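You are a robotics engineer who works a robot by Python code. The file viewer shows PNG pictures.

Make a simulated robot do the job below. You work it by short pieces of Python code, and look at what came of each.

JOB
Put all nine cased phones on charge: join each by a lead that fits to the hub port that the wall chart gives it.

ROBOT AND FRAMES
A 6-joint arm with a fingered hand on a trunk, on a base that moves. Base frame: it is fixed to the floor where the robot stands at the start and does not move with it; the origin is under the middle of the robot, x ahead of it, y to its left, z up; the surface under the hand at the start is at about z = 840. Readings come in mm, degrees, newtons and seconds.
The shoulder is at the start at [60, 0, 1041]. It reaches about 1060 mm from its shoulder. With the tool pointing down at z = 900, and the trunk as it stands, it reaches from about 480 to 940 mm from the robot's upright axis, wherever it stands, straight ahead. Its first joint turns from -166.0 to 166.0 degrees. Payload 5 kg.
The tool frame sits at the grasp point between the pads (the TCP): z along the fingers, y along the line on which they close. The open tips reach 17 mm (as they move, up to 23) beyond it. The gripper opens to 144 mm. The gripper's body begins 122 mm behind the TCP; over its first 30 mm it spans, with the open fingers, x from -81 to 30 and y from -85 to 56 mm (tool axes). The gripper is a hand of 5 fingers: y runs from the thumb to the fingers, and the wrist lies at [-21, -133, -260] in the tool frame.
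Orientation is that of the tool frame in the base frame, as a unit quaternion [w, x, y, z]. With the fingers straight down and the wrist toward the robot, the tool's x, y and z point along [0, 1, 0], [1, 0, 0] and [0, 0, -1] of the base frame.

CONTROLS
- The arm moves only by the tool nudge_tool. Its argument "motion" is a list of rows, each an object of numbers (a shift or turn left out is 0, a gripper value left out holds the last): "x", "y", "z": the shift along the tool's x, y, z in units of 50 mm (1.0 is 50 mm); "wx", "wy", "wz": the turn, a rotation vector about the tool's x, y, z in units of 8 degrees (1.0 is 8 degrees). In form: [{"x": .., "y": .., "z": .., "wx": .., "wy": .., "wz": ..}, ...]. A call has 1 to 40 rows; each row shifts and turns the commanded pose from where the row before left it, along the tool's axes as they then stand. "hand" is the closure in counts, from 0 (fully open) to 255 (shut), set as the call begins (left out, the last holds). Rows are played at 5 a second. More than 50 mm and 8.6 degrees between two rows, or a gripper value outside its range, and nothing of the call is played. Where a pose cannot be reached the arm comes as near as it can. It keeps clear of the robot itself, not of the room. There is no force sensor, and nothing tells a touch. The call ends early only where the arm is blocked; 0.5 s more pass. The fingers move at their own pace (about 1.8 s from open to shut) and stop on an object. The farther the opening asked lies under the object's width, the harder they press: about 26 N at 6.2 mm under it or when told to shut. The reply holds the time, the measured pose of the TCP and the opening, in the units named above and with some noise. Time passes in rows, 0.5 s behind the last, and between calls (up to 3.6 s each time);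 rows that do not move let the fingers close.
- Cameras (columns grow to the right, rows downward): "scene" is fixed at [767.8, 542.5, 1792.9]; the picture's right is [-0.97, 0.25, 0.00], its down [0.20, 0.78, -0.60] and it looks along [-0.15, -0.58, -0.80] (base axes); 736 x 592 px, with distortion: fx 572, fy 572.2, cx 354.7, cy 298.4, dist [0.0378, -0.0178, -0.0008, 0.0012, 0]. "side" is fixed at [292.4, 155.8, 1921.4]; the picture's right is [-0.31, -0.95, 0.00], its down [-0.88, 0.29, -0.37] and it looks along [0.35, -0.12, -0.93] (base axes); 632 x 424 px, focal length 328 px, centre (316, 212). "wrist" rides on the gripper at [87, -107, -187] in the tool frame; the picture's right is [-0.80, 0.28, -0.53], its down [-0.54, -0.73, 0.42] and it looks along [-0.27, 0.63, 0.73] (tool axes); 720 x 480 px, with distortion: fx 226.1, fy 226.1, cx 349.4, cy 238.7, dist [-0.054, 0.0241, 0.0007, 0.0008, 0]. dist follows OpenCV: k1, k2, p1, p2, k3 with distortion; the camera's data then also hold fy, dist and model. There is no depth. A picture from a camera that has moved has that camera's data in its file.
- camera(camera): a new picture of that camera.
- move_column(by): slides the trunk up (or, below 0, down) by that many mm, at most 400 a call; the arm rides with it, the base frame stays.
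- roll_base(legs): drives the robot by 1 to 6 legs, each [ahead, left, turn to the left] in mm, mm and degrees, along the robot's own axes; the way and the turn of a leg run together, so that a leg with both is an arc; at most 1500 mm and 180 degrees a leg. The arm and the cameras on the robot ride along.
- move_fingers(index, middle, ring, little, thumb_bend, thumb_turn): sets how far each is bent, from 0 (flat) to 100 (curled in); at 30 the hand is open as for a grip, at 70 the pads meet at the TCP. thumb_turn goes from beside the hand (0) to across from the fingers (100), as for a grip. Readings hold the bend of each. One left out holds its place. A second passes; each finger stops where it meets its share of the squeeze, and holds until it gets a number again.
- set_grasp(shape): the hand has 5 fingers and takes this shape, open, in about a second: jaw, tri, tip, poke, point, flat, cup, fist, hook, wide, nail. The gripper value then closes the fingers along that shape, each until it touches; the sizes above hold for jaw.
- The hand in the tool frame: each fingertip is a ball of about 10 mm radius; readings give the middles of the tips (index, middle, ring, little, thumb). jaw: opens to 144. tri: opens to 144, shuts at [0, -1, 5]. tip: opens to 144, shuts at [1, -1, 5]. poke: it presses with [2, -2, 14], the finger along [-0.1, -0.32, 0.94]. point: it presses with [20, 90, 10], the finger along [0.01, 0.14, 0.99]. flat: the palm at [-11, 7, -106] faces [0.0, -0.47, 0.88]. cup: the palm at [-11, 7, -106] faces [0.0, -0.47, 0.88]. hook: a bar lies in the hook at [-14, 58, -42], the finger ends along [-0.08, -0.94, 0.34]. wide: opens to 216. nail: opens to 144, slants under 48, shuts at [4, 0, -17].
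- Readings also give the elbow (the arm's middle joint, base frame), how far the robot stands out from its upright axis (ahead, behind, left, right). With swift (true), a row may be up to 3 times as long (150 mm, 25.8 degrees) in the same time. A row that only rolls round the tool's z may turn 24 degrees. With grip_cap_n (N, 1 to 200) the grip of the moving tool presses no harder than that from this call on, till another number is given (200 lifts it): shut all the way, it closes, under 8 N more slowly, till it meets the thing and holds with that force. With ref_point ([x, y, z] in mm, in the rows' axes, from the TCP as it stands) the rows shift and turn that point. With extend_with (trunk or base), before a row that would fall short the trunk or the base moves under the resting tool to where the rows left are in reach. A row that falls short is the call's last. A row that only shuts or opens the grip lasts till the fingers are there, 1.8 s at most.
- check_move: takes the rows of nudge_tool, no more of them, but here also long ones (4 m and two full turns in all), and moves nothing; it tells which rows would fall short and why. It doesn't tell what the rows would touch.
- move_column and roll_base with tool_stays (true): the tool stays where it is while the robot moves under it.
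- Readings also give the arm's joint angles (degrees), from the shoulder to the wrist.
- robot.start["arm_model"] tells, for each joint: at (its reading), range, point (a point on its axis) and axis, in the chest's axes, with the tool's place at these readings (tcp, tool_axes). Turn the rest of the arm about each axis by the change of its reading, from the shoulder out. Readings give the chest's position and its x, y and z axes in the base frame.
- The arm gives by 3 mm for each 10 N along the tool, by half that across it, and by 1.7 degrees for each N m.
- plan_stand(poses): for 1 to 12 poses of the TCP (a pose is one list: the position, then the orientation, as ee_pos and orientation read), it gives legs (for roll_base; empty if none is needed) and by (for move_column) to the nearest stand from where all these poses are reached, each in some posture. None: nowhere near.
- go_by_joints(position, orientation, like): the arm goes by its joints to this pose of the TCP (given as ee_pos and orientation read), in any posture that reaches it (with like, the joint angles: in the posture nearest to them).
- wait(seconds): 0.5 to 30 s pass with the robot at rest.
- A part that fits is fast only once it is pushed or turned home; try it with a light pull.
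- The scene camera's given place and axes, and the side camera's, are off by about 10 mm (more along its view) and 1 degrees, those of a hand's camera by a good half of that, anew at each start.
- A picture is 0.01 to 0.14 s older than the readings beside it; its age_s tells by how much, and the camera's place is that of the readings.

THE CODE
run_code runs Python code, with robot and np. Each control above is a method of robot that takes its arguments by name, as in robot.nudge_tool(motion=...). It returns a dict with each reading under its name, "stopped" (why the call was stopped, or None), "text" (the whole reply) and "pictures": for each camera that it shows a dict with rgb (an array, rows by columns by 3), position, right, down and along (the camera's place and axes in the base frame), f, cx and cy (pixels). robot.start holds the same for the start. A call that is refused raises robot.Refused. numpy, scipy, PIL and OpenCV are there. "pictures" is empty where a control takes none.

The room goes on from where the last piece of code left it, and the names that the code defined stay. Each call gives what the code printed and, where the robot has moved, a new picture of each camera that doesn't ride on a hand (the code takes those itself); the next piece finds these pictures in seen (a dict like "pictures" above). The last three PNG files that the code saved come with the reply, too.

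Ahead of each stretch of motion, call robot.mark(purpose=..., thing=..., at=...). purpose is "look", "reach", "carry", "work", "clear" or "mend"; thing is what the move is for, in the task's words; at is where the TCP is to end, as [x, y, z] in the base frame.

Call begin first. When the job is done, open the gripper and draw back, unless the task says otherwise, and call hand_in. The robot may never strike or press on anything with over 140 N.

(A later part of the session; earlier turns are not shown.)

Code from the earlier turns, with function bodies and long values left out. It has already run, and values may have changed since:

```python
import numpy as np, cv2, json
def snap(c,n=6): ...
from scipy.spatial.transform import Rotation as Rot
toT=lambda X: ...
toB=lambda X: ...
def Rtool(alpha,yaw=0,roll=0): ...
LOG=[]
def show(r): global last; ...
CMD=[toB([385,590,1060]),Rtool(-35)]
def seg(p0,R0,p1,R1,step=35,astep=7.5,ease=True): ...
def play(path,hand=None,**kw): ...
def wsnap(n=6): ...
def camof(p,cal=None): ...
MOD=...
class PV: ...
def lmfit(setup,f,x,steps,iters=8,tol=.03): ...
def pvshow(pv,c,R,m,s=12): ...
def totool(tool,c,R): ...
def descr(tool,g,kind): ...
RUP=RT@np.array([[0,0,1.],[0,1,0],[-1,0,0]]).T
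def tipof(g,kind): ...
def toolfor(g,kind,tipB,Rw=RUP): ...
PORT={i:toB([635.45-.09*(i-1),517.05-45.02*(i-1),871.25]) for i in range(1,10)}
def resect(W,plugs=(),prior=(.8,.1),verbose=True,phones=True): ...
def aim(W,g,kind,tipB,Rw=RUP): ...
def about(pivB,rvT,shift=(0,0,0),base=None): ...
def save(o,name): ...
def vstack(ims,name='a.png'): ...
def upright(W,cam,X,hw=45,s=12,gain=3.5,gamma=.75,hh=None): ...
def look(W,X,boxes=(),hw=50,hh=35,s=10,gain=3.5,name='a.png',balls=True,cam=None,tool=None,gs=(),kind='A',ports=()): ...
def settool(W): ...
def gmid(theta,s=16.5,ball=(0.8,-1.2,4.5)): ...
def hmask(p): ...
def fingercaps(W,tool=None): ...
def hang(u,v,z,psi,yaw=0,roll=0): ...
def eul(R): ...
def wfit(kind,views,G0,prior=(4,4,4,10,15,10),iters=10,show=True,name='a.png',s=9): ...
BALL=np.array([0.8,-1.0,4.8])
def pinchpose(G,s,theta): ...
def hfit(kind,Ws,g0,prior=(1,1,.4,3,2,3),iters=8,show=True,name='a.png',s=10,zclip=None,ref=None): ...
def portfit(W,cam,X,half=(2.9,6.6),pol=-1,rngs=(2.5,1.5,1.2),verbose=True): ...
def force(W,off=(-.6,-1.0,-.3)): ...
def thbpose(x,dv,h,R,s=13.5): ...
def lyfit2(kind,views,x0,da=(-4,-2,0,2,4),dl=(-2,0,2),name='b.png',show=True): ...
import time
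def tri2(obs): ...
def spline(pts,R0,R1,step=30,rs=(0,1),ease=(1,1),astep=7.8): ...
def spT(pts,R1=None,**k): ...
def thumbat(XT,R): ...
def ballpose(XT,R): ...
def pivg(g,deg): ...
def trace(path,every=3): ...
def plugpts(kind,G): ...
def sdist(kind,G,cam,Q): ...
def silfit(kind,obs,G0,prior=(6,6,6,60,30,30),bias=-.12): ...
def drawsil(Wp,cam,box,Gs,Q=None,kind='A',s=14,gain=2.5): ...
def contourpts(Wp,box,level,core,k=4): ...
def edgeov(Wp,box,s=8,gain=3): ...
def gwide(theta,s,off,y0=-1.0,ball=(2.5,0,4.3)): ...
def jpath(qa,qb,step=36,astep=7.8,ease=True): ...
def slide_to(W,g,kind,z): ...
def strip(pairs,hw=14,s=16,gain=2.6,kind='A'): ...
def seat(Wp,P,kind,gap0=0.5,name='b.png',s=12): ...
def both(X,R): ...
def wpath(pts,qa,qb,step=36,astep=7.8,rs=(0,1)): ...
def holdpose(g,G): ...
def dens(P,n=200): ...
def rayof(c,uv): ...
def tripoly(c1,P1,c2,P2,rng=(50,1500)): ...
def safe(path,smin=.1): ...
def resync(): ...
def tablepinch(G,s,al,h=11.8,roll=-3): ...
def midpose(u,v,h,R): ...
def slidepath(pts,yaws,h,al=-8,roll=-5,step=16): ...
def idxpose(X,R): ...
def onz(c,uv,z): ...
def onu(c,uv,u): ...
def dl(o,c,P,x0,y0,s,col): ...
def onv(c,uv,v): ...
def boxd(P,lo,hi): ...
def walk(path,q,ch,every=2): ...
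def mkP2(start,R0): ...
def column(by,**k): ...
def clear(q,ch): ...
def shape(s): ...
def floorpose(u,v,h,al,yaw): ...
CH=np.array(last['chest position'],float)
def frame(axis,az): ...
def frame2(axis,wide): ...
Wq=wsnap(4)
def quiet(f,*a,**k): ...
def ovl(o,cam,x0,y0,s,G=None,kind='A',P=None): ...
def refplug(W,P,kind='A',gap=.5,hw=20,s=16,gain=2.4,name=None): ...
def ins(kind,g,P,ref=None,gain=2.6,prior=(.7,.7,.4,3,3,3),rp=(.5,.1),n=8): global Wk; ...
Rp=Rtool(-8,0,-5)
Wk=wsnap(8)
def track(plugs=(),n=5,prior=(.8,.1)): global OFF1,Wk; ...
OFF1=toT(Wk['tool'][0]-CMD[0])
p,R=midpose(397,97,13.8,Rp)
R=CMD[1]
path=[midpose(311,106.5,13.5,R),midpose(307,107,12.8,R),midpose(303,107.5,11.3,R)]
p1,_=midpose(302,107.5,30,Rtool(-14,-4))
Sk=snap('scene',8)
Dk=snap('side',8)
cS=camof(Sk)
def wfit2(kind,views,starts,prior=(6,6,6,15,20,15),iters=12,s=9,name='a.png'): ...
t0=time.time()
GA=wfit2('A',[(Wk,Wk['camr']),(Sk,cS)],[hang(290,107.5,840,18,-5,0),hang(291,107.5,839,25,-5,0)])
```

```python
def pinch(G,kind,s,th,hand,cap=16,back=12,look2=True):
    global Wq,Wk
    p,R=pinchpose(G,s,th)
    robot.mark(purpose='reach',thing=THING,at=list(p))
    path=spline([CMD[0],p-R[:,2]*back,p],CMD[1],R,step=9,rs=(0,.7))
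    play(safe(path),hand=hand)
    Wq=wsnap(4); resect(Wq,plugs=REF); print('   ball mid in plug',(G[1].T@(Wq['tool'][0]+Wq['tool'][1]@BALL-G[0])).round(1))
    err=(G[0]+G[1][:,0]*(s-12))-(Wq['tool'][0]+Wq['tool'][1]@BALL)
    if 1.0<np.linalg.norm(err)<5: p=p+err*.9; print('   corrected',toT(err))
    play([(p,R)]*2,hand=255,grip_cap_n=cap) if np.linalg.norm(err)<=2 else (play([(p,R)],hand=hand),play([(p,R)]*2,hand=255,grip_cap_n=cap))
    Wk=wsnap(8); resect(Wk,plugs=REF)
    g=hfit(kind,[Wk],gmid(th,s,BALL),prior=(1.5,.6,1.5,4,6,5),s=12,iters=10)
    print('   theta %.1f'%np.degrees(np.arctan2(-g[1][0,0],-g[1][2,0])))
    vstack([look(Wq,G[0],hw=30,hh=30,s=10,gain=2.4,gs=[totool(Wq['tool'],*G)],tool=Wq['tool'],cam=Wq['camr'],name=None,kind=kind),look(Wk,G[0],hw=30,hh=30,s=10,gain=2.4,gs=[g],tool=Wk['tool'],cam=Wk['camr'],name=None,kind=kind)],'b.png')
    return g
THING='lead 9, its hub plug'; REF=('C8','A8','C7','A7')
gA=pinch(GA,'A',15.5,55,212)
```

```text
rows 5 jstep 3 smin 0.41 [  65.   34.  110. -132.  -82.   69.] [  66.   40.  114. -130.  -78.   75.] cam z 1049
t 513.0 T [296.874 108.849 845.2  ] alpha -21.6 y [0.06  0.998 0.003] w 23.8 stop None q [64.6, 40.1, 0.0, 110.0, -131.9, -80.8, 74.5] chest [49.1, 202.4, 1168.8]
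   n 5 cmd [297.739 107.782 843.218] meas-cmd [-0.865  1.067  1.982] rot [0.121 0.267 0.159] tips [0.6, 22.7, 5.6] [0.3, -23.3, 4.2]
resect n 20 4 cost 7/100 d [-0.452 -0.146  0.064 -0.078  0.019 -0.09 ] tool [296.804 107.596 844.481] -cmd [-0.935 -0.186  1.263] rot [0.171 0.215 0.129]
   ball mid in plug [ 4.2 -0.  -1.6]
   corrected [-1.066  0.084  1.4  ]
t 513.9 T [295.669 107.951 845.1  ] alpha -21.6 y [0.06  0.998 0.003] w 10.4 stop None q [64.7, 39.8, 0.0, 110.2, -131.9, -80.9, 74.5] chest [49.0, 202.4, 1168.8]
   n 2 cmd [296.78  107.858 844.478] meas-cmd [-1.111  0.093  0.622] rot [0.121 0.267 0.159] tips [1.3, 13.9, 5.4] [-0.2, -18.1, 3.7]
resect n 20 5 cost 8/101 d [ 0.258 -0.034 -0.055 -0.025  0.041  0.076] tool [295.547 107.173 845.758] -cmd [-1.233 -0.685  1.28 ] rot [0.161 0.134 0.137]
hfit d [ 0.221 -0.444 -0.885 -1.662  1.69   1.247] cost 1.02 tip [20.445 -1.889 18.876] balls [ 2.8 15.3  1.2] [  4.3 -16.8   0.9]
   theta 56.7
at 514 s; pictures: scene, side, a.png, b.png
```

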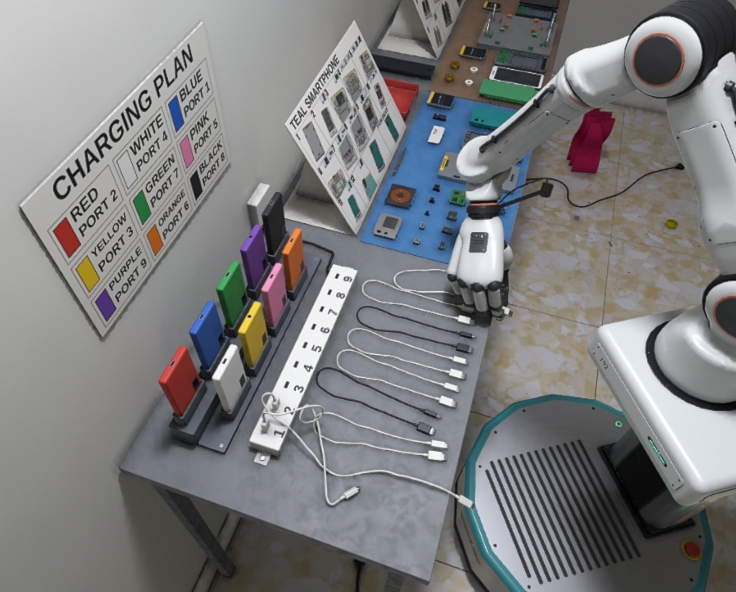

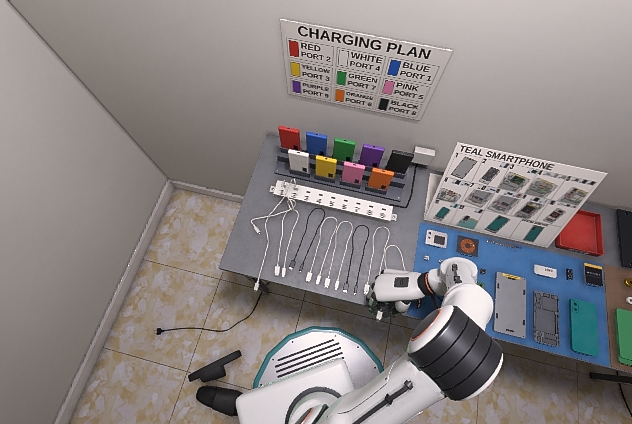

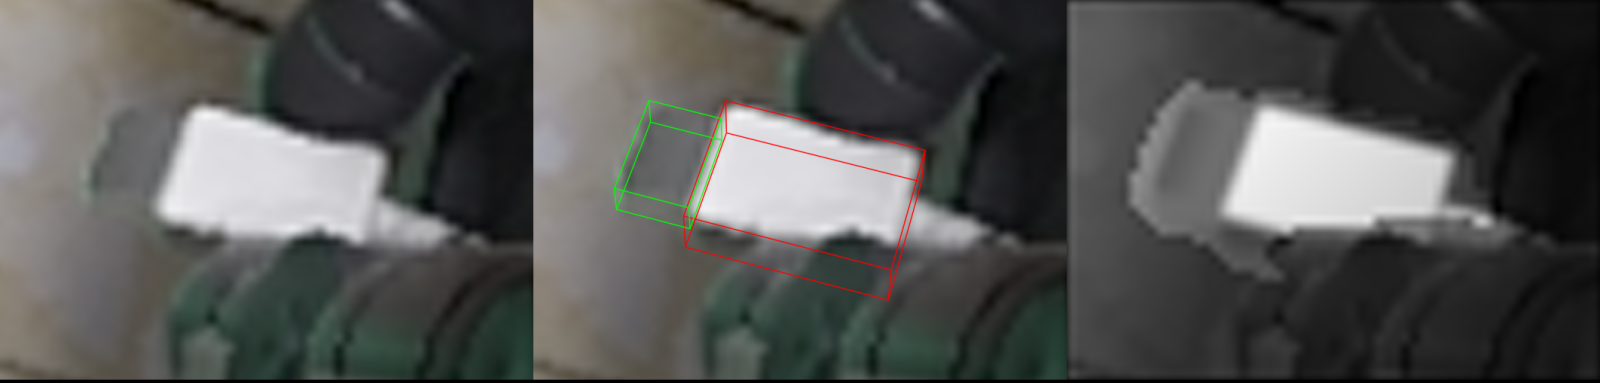

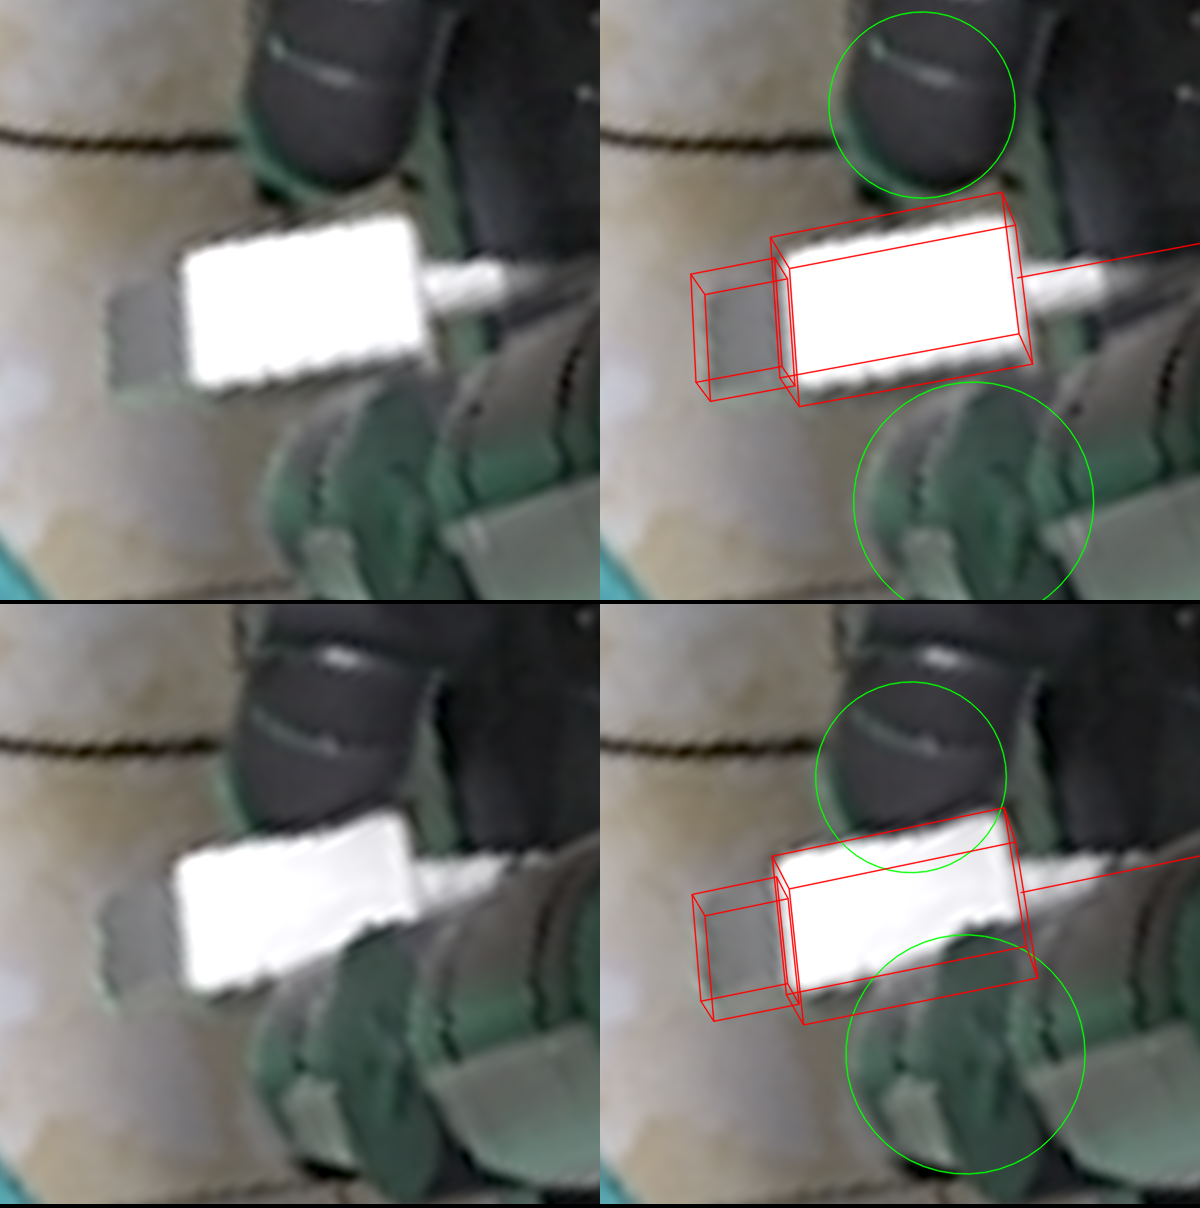

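```python
def carry(g,kind,P,via,hov=7,cap=20,rs=(.05,.85),step=34,Rw=None):
    global Wk
    p,R=toolfor(g,kind,P+[0,0,hov],RUP if Rw is None else Rw); p=p-toB([-1.2,-1,1])
    path=spline([CMD[0]]+[toB(v) for v in via]+[p+[0,0,22]-toB([10,0,0]),p],CMD[1],R,step=step,rs=rs)
    walk(path,last['joint angles'],CH,0); safe(path)
    robot.mark(purpose='carry',thing=THING,at=list(p))
    play(path+[path[-1]],hand=255,grip_cap_n=cap)
    return ins(kind,g,P,prior=(1,.6,1,3,4,3),rp=(.8,.1))
def ins(kind,g,P,gain=2.4,prior=(.7,.5,.7,3,3,3),rp=(.8,.1),n=8):
    global Wk
    Wk=wsnap(n); resect(Wk,prior=rp)
    gb=hfit(kind,[Wk],g,prior=prior,s=12,iters=8,zclip=P[2],show=True); descr(Wk['tool'],gb,kind)
    tip=Wk['tool'][0]+Wk['tool'][1]@tipof(gb,kind); print('   tip-target',toT(tip-P).round(2))
    look(Wk,P+[0,0,12],hw=24,hh=24,s=14,gain=gain,gs=[gb],tool=Wk['tool'],cam=Wk['camr'],ports=[P],name='b.png',kind=kind)
    return gb
THING='lead 9, hub plug to port 8'
gA=carry(gA,'A',PORT[8],[(300,110,895),(390,128,975),(520,172,980)])
print(portfit(Wk,Wk['camr'],PORT[8]),portfit(Wk,Wk['camr'],PORT[7]))
```

```text
min {'slab': 7, 'leg': 403, 'slip': 903, 'C2': 330, 'hub': 19, 'ph': 54, 'wall': 209, 'ph2': 109, 'cords': 158, 'base': 546, 'floor': 866}
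   rows 19 jstep 11 smin 0.35 [  53.   14.  111. -132.  -83.  -20.] [ 66.  41. 125. -61. -65.  76.] cam z 932
t 518.2 T [629.926 204.294 905.1  ] alpha 56.6 y [-0.03   0.999  0.02 ] w 12.4 stop None q [53.4, 40.3, 0.0, 113.3, -61.2, -66.2, -20.5] chest [49.5, 202.5, 1168.8]
   n 20 cmd [631.428 204.079 904.734] meas-cmd [-1.502  0.215  0.366] rot [-0.1    0.112  0.051] tips [1.2, 13.9, 5.5] [-0.1, -16.6, 4.1]
resect n 13 5 cost 52/88 d [ 0.625 -0.12   0.468  0.039 -0.091 -0.076] tool [629.802 203.875 905.318] -cmd [-1.626 -0.204  0.584] rot [-0.098  0.107  0.009]
hfit d [-0.752  0.155 -0.05   0.259  1.506 -0.632] cost 2.00 tip [21.341 -1.507 18.88 ] balls [ 3.4 15.2  1.1] [  5.  -15.4   0.9]
   centre [634.43  202.848 897.976] tip [633.842 203.042 877.085] axis [  2.8  -0.9 100. ] wide [ -0.5 100.    0.9]
   tip-target [-0.98  1.13  5.83]
port du,dv,half [2.516 1.71  3.511 7.888] n 31
port du,dv,half [2.198 0.778 3.716 7.663] n 25
[2.516 1.71  3.511 7.888] [2.198 0.778 3.716 7.663]
at 519 s; pictures: scene, side, a.png, b.png
```

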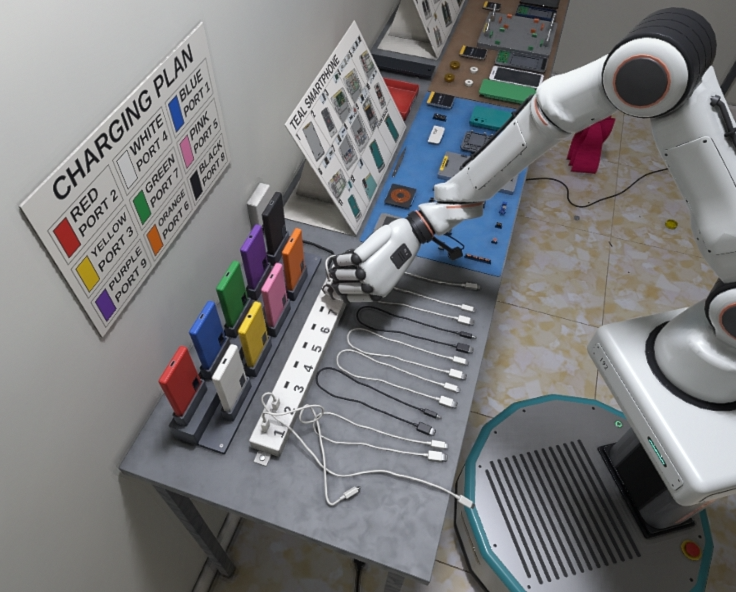

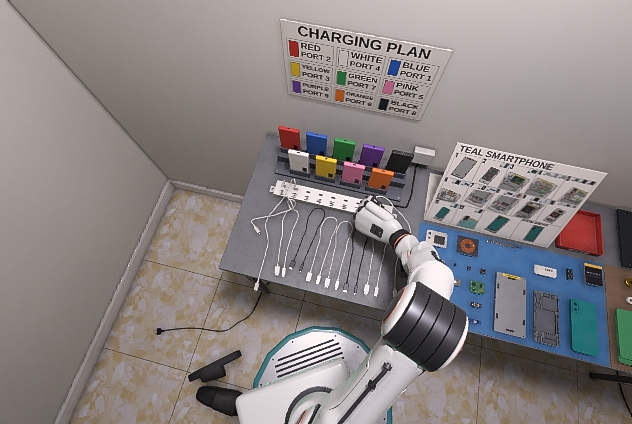

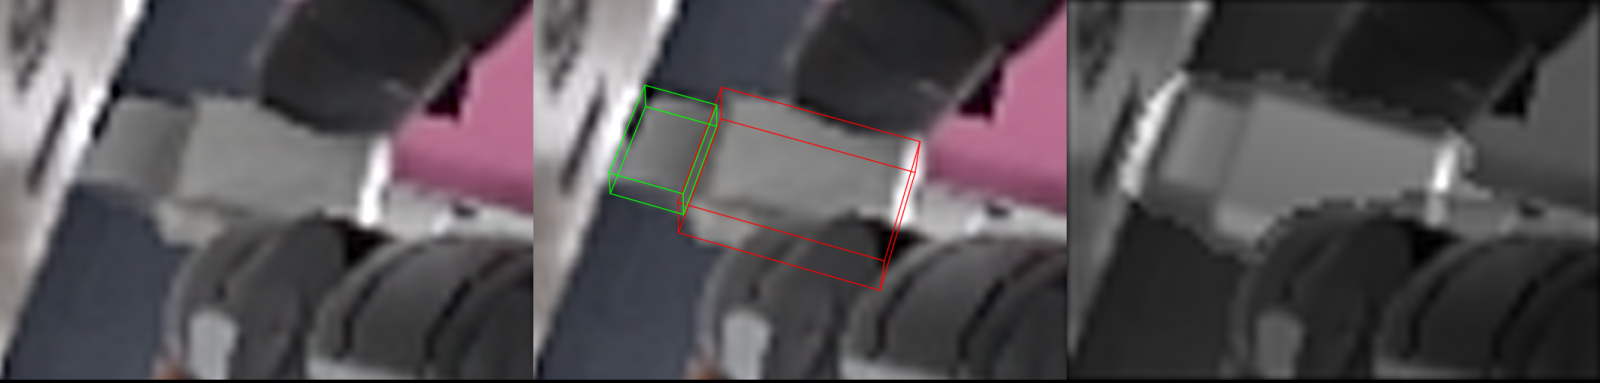

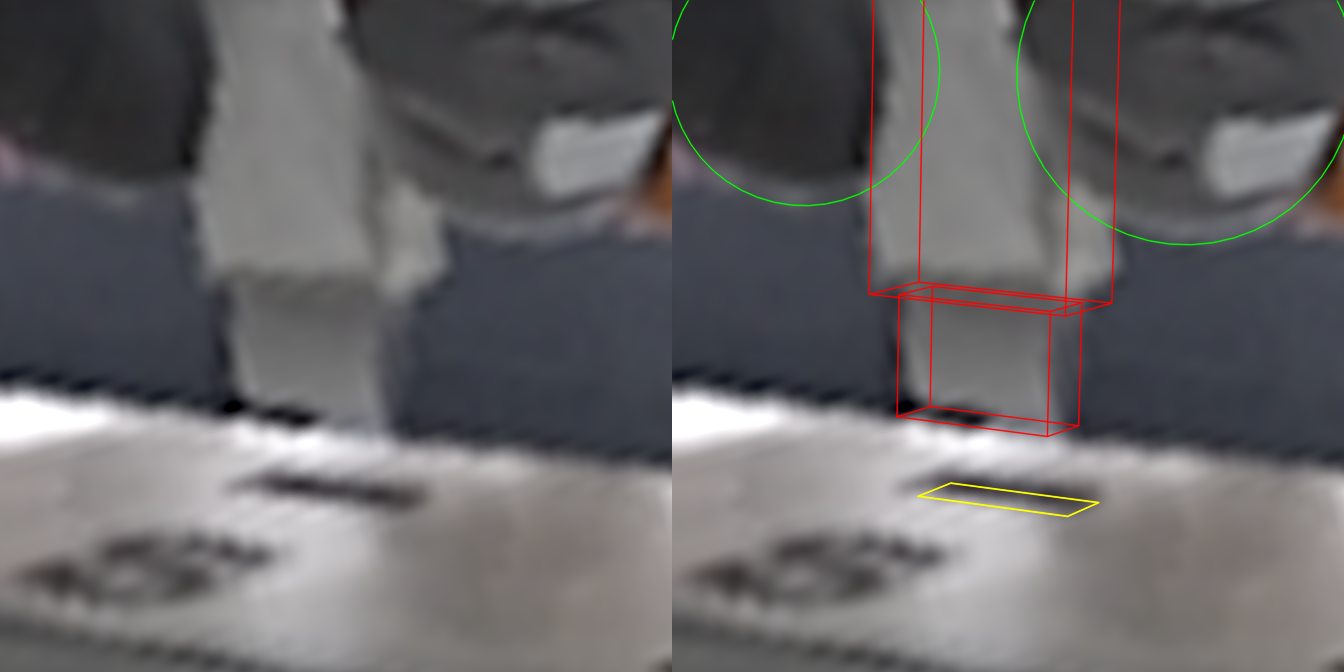

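```python
def los(W,P):
    d=toT(P-W['camr'].pos); d[2]=0; d/=np.linalg.norm(d); return d,np.array([d[1],-d[0],0])
def enter(g,kind,P,lat=0,dep=0,z=-3,rot=True,Rw=None):
    d,rt=los(Wk,P); Rw=RUP if Rw is None else Rw
    p,R=aim(Wk,g,kind,P+toB(rt*lat+d*dep)+[0,0,2],Rw if rot else Wk['tool'][1]@g[1])
    robot.mark(purpose='work',thing=THING,at=list(p+[0,0,-11]))
    zs=np.linspace(0,z-2,4)[1:]
    play(safe(seg(CMD[0],CMD[1],p,R,4,ease=False)+[(p,R)]+[(p+[0,0,k],R) for k in zs]),hand=255)
    return ins(kind,g,P)
gA2=enter(gA,'A',PORT[8],lat=-.5,dep=-.8)
```

```text
rows 6 jstep 2 smin 0.35 [ 53.  41. 113. -60. -67. -24.] [ 53.  42. 114. -58. -66. -22.] cam z 919
t 520.7 T [629.304 205.44  896.8  ] alpha 58.3 y [-0.023  1.     0.011] w 12.4 stop None q [53.4, 41.6, 0.0, 113.7, -58.3, -67.0, -24.2] chest [49.4, 202.5, 1168.8]
   n 6 cmd [630.675 203.274 895.765] meas-cmd [-1.371  2.166  1.035] rot [-0.04   0.021 -0.106] tips [1.2, 13.9, 5.5] [-0.1, -16.6, 4.1]
resect n 9 3 cost 33/70 d [ 1.608 -0.309  1.506 -0.12  -0.058 -0.074] tool [630.402 203.642 897.125] -cmd [-0.273  0.367  1.359] rot [-0.046  0.02  -0.154]
hfit d [ 0.321  0.037 -0.315  0.356 -2.144 -0.367] cost 1.86 tip [20.476 -1.358 19.639] balls [ 3.  15.1  1.2] [  4.8 -15.4   1.1]
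   centre [635.552 202.554 890.253] tip [636.366 202.707 869.369] axis [-3.9 -0.7 99.9] wide [ -0.4 100.    0.7]
   tip-target [ 1.55  0.8  -1.88]
at 521 s; pictures: scene, side, a.png, b.png
```

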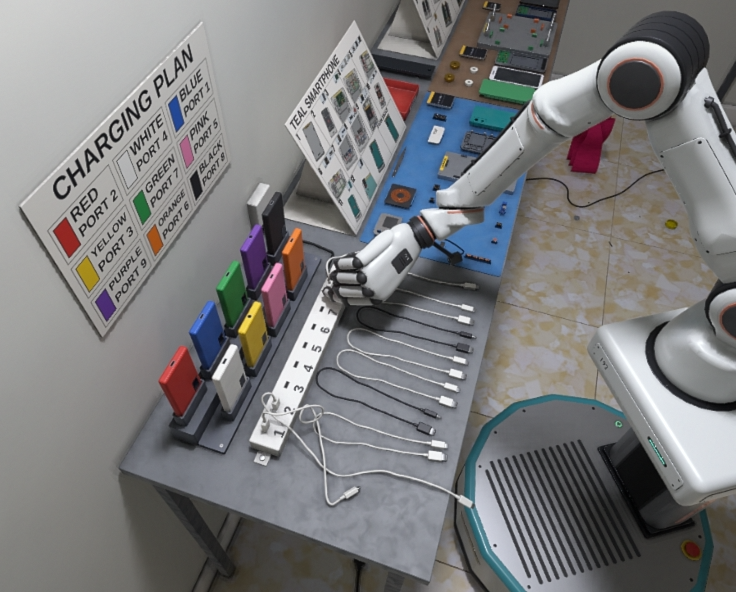

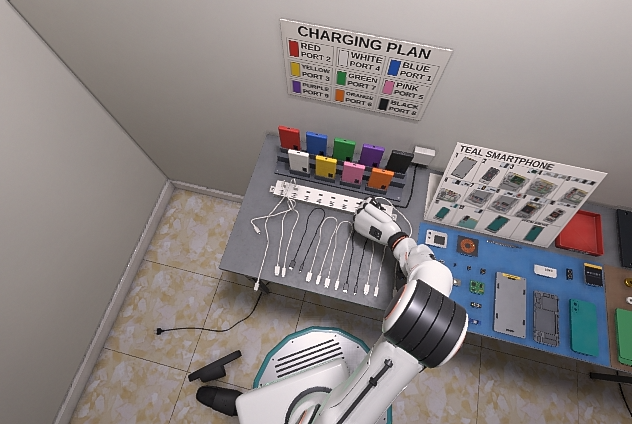

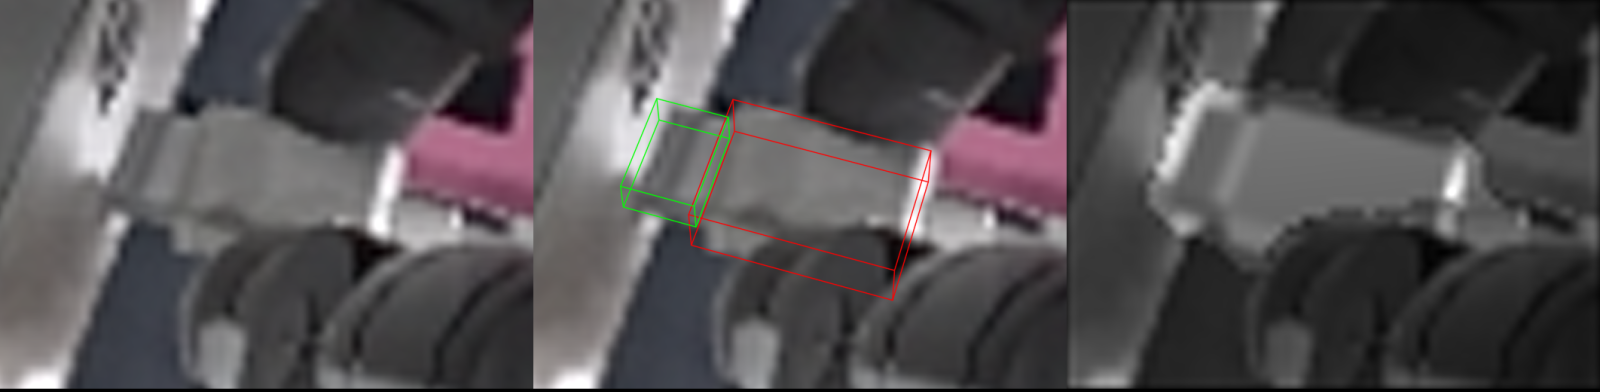

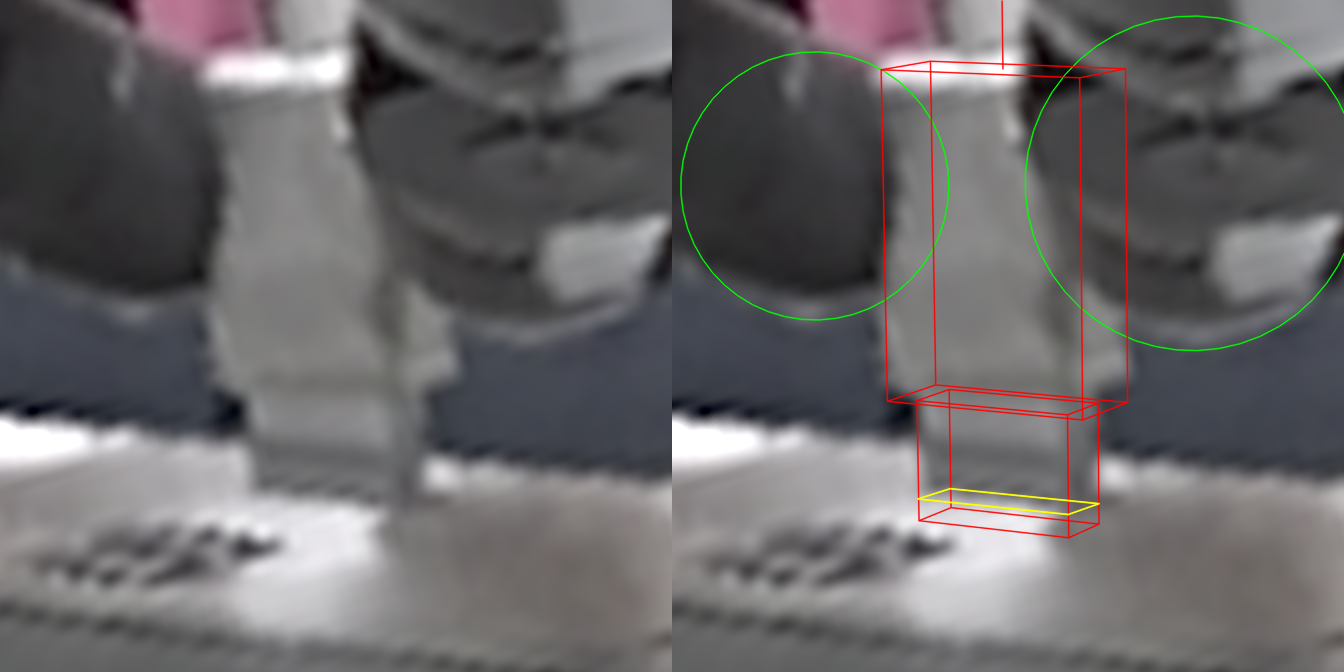

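```python
def dev(n=6):
    w=wsnap(n); t=settool(w); return toT(t[0]-CMD[0]),w
def push(first,rest,cap=26,lim=3.3):
    d0,w0=dev(); p=CMD[0].copy(); R=CMD[1]
    play([(p+[0,0,-z],R) for z in np.linspace(0,first,3)[1:]],hand=255,grip_cap_n=cap)
    d1,w1=dev(); print('   lag',(d1-d0).round(1))
    if d1[2]-d0[2]>lim: print('BLOCKED?'); return False
    play([(p+[0,0,-first-z],R) for z in np.linspace(0,rest,5)[1:]]+[(p+[0,0,-first-rest],R)],hand=255)
    d2,w2=dev(); print('   lag',(d2-d0).round(1),'moved',first+rest-(d2-d0)[2]); return True
push(4.5,8.5)
gA3=ins('A',gA2,PORT[8])
```

```text
t 521.4 T [628.78  205.697 896.1  ] alpha 58.4 y [-0.026  1.     0.012] w 11.5 stop None q [53.4, 42.0, 0.0, 113.6, -58.1, -67.3, -24.5] chest [49.6, 202.1, 1168.4]
   n 2 cmd [630.675 203.274 891.265] meas-cmd [-1.895  2.423  4.835] rot [ 0.048 -0.116  0.032] tips [4.8, 15.6, 6.3] [-0.8, -15.1, 2.9]
   lag [-0.3  2.   4.2]
BLOCKED?
resect n 11 3 cost 46/80 d [ 0.414  0.186  0.532 -0.034 -0.039 -0.093] tool [629.612 204.682 895.896] -cmd [-1.063  1.408  4.63 ] rot [ 0.023 -0.099  0.048]
hfit d [-0.143  0.301  0.355  0.117 -1.834  4.834] cost 1.67 tip [20.359 -2.823 19.906] balls [ 1.2 16.5  2.2] [  5.  -14.7   1.2]
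   centre [634.429 203.921 888.879] tip [635.965 202.346 868.095] axis [-7.3  7.5 99.4] wide [-0.4 99.7 -7.6]
   tip-target [ 1.14  0.44 -3.15]
at 521 s; pictures: scene, side, a.png, b.png
```

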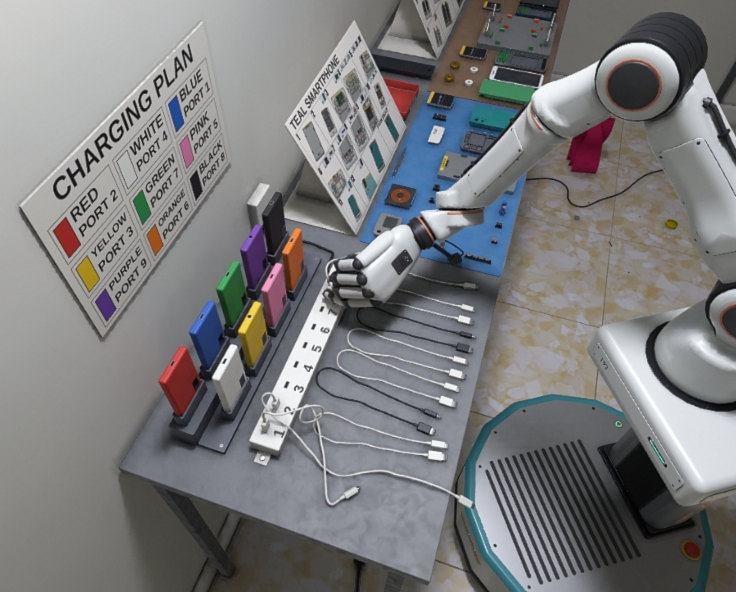

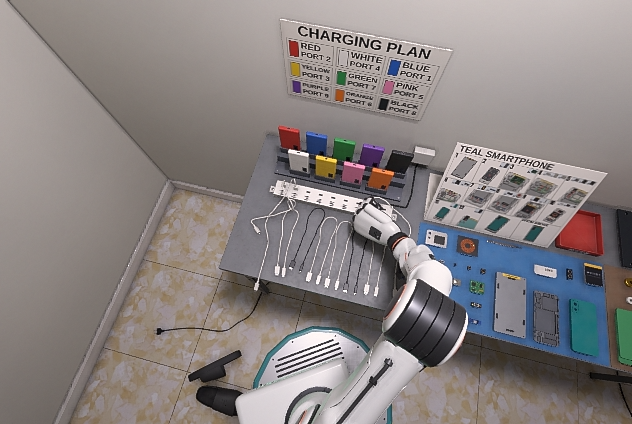

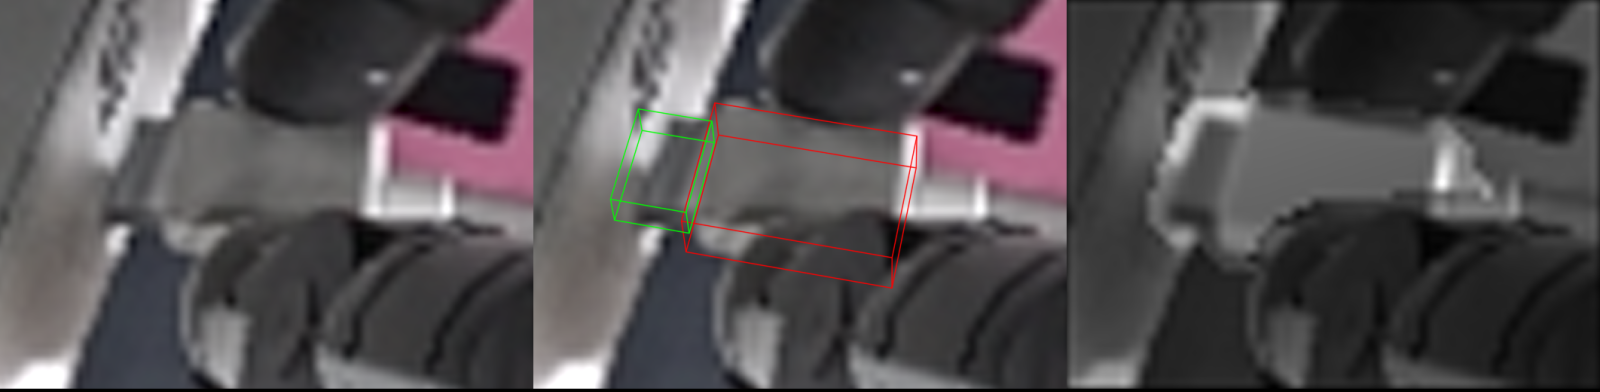

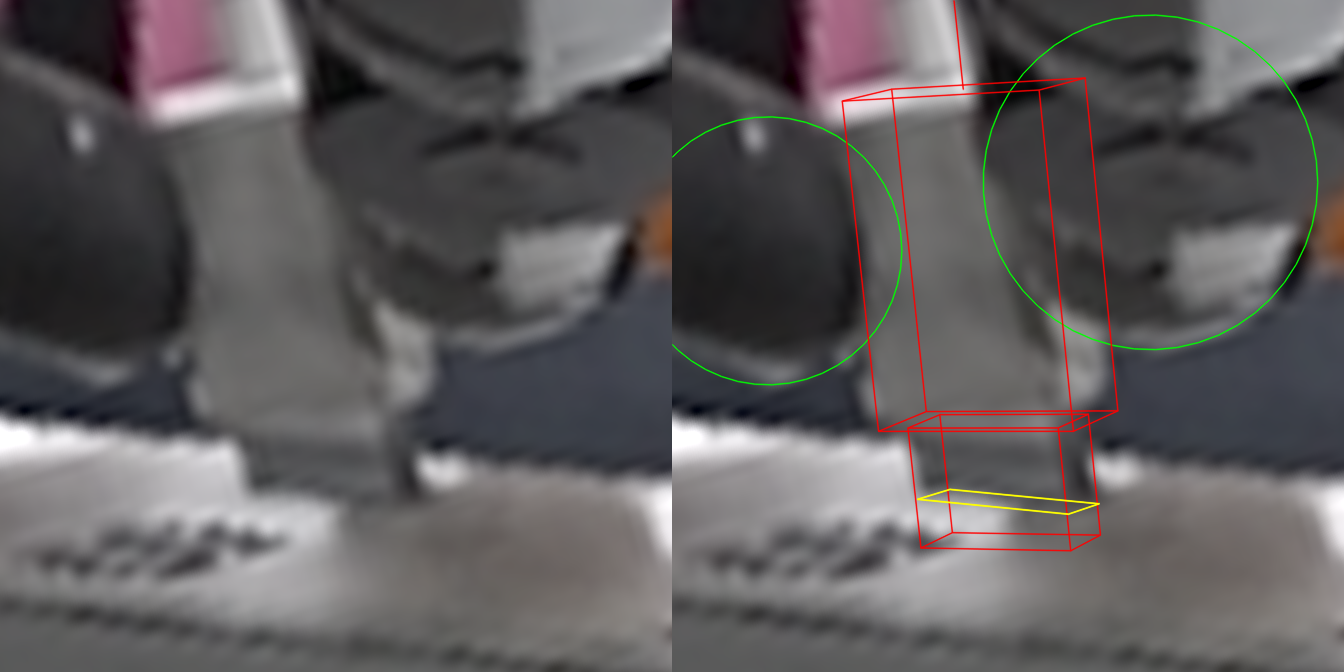

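```python
piv=PORT[8]+[0,0,-2]
p,R=about(piv,[7,3,0],[0,0,1.5])
print(toT(p-CMD[0]))
play(seg(CMD[0],CMD[1],p,R,2,astep=3,ease=False),hand=255,grip_cap_n=20)
gA4=ins('A',gA3,PORT[8])
```

```text
[ 1.159 -2.705  1.688]
t 522.5 T [631.332 201.75  892.4  ] alpha 55.3 y [-0.022  0.991  0.135] w 11.1 stop None q [55.4, 44.5, 0.0, 110.1, -60.5, -72.4, -13.9] chest [49.8, 201.6, 1168.2]
   n 3 cmd [631.834 200.569 892.954] meas-cmd [-0.502  1.181 -0.554] rot [0.036 0.366 0.075] tips [2.9, 14.4, 6.3] [-4.2, -16.1, 2.8]
resect n 8 4 cost 47/81 d [-0.049  0.53  -0.155 -0.039 -0.069 -0.119] tool [630.168 200.533 893.379] -cmd [-1.667 -0.036  0.425] rot [-0.017  0.205  0.05 ]
hfit d [ 0.053 -0.318 -0.467  0.48   0.647 -2.044] cost 1.49 tip [20.198 -2.396 20.079] balls [ 2.  15.6  1.5] [  8.2 -15.3  -0. ]
   centre [635.038 200.326 886.102] tip [635.125 202.025 865.271] axis [-0.4 -8.1 99.7] wide [-1.4 99.7  8.1]
   tip-target [ 0.31  0.12 -5.98]
at 523 s; pictures: scene, side, a.png, b.png
```

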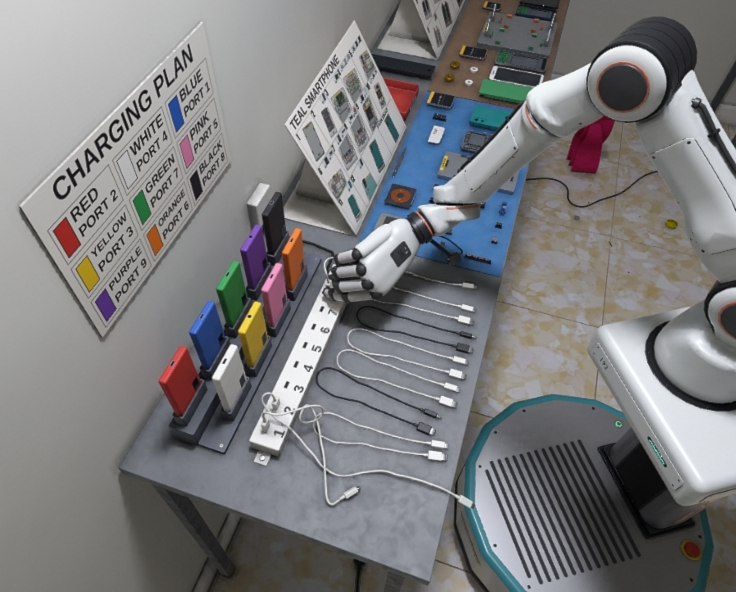

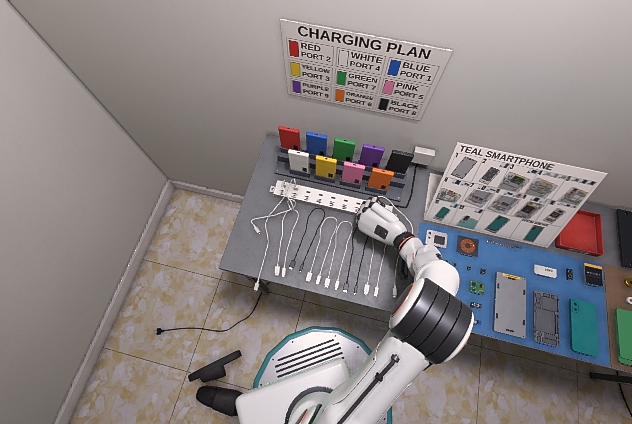

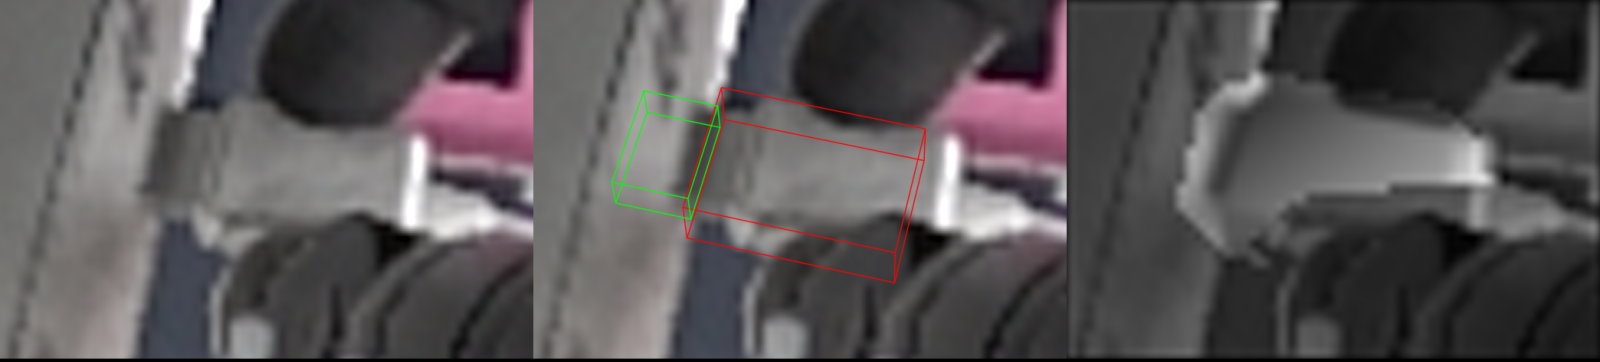

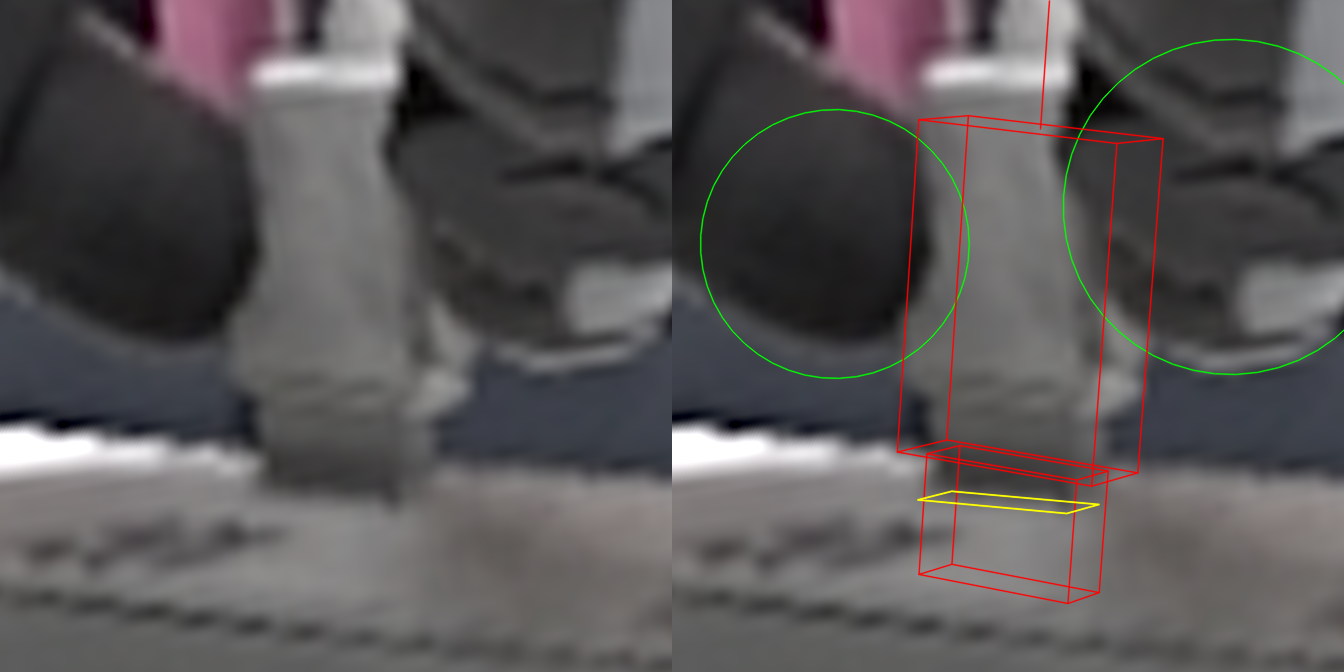

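```python
def gapview(P,n=6,hw=22,s=12,gain=2.4):
    w=wsnap(n); settool(w); return upright(w,w['camr'],P+[0,0,12],hw=hw,hh=20,s=s,gain=gain)[0],toT(w['tool'][0]-CMD[0]).round(1)
p,R=about(PORT[8]+[0,0,-2],[-3.5,0,0]); ims=[]
for dd in [(0,0,0),(0,0,-3),(-1.3,0,-3.5),(1.3,0,-4)]:
    quiet(play,[(p+toB(dd),R)],hand=255,grip_cap_n=22)
    im,d=gapview(PORT[8]); ims.append(im); print(dd,d,last['fingertips'][0],last['fingertips'][4])
save(np.vstack([np.hstack(ims[:2]),np.hstack(ims[2:])]),'a.png')
```

```text
(0, 0, 0) [-1.1 -0.6 -0.4] [2.2, 12.7, 4.7] [-8.4, -16.0, 2.0]
(0, 0, -3) [-2.7 -1.   0. ] [1.9, 11.8, 4.9] [-12.7, -15.2, 1.7]
(-1.3, 0, -3.5) [-1.7 -0.9  0.4] [1.9, 11.8, 4.9] [-12.7, -15.2, 1.7]
(1.3, 0, -4) [-1.7  0.1  2.1] [1.9, 11.8, 4.9] [-12.7, -15.2, 1.7]
at 525 s; pictures: scene, side, a.png
```

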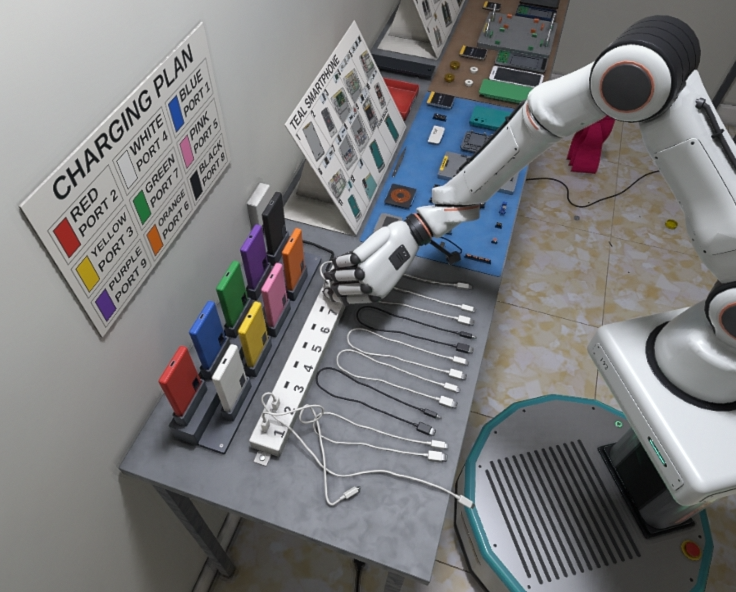

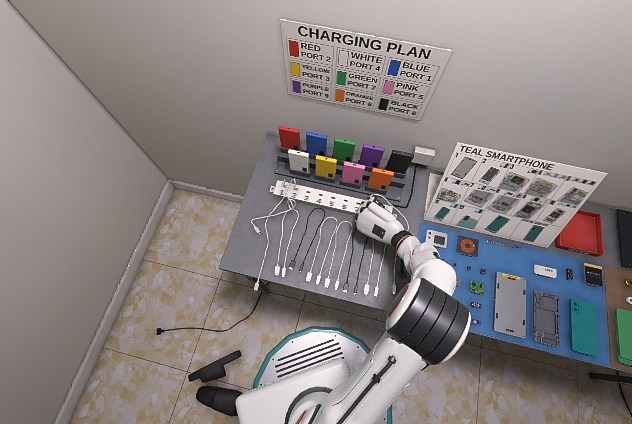

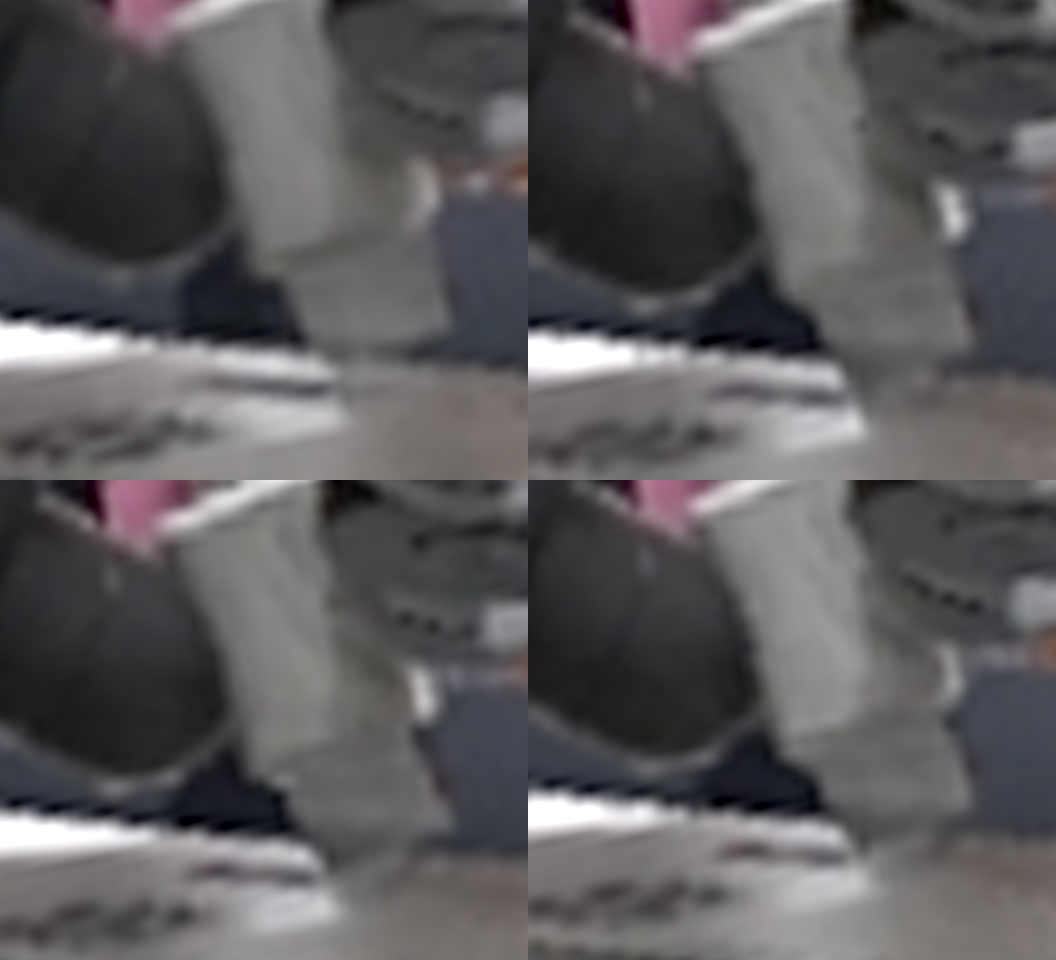

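```python
robot.mark(purpose='mend',thing='lead 9, hub plug (rolled in the fingers)',at=list(CMD[0]+[0,0,10]))
p=CMD[0]+toB([-2,0,10]); R=CMD[1]
r=play([(CMD[0]+[0,0,5],R),(p,R),(p,R),(p,R)],hand=255,grip_cap_n=8)
print(last['bend'])
Wk=wsnap(8); resect(Wk)
look(Wk,PORT[8]+[0,0,25],hw=32,hh=32,s=11,gain=2.4,tool=Wk['tool'],cam=Wk['camr'],ports=[PORT[8]],name='b.png');
for l in LOG[-16:]: print(l['t'],l['gripper_width'],l['bend'],l['fingertips'][0],l['fingertips'][4])
```

```text
t 526.5 T [630.469 203.454 899.6  ] alpha 55.3 y [-0.023  0.997  0.08 ] w 11.1 stop None q [54.3, 42.0, 0.0, 111.6, -61.7, -68.6, -16.3] chest [49.9, 201.0, 1169.1]
   n 4 cmd [631.134 202.019 898.991] meas-cmd [-0.666  1.436  0.609] rot [0.388 0.108 0.078] tips [1.5, 12.6, 4.7] [-7.8, -17.3, 3.3]
[68.0, 100.0, 100.0, 100.0, 66.0, 100.0]
resect n 11 4 cost 44/81 d [ 1.496 -0.649 -0.332 -0.004 -0.05  -0.089] tool [630.336 201.552 900.357] -cmd [-0.799 -0.466  1.366] rot [0.106 0.135 0.13 ]
503.3 4.6 [67.0, 93.0, 95.0, 96.0, 69.0, 100.0] [0.6, 12.6, 5.0] [0.2, -14.4, 4.1]
505.1 4.6 [67.0, 93.0, 95.0, 96.0, 69.0, 100.0] [0.6, 12.6, 5.0] [0.2, -14.4, 4.1]
507.9 4.6 [67.0, 93.0, 95.0, 96.0, 69.0, 100.0] [0.6, 12.6, 5.0] [0.2, -14.4, 4.1]
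510.4 6.1 [69.0, 93.0, 95.0, 96.0, 69.0, 100.0] [2.1, 11.8, 5.3] [0.2, -14.4, 4.1]
511.6 23.8 [62.0, 93.0, 95.0, 96.0, 63.0, 100.0] [0.6, 22.7, 5.6] [0.3, -23.3, 4.2]
513.0 23.8 [62.0, 93.0, 95.0, 96.0, 63.0, 100.0] [0.6, 22.7, 5.6] [0.3, -23.3, 4.2]
513.9 10.4 [66.0, 94.0, 95.0, 97.0, 66.0, 100.0] [1.3, 13.9, 5.4] [-0.2, -18.1, 3.7]
518.2 12.4 [68.0, 100.0, 100.0, 100.0, 66.0, 100.0] [1.2, 13.9, 5.5] [-0.1, -16.6, 4.1]
520.7 12.4 [68.0, 100.0, 100.0, 100.0, 66.0, 100.0] [1.2, 13.9, 5.5] [-0.1, -16.6, 4.1]
521.4 11.5 [67.0, 100.0, 100.0, 100.0, 66.0, 100.0] [4.8, 15.6, 6.3] [-0.8, -15.1, 2.9]
522.5 11.1 [67.0, 100.0, 100.0, 100.0, 66.0, 100.0] [2.9, 14.4, 6.3] [-4.2, -16.1, 2.8]
523.3 12.2 [69.0, 100.0, 100.0, 100.0, 66.0, 100.0] [2.2, 12.7, 4.7] [-8.4, -16.0, 2.0]
524.7 11.2 [70.0, 100.0, 100.0, 100.0, 66.0, 100.0] [1.9, 11.8, 4.9] [-12.7, -15.2, 1.7]
525.0 11.2 [70.0, 100.0, 100.0, 100.0, 66.0, 100.0] [1.9, 11.8, 4.9] [-12.7, -15.2, 1.7]
525.4 11.2 [70.0, 100.0, 100.0, 100.0, 66.0, 100.0] [1.9, 11.8, 4.9] [-12.7, -15.2, 1.7]
526.5 11.1 [68.0, 100.0, 100.0, 100.0, 66.0, 100.0] [1.5, 12.6, 4.7] [-7.8, -17.3, 3.3]
at 527 s; pictures: scene, side, b.png
```

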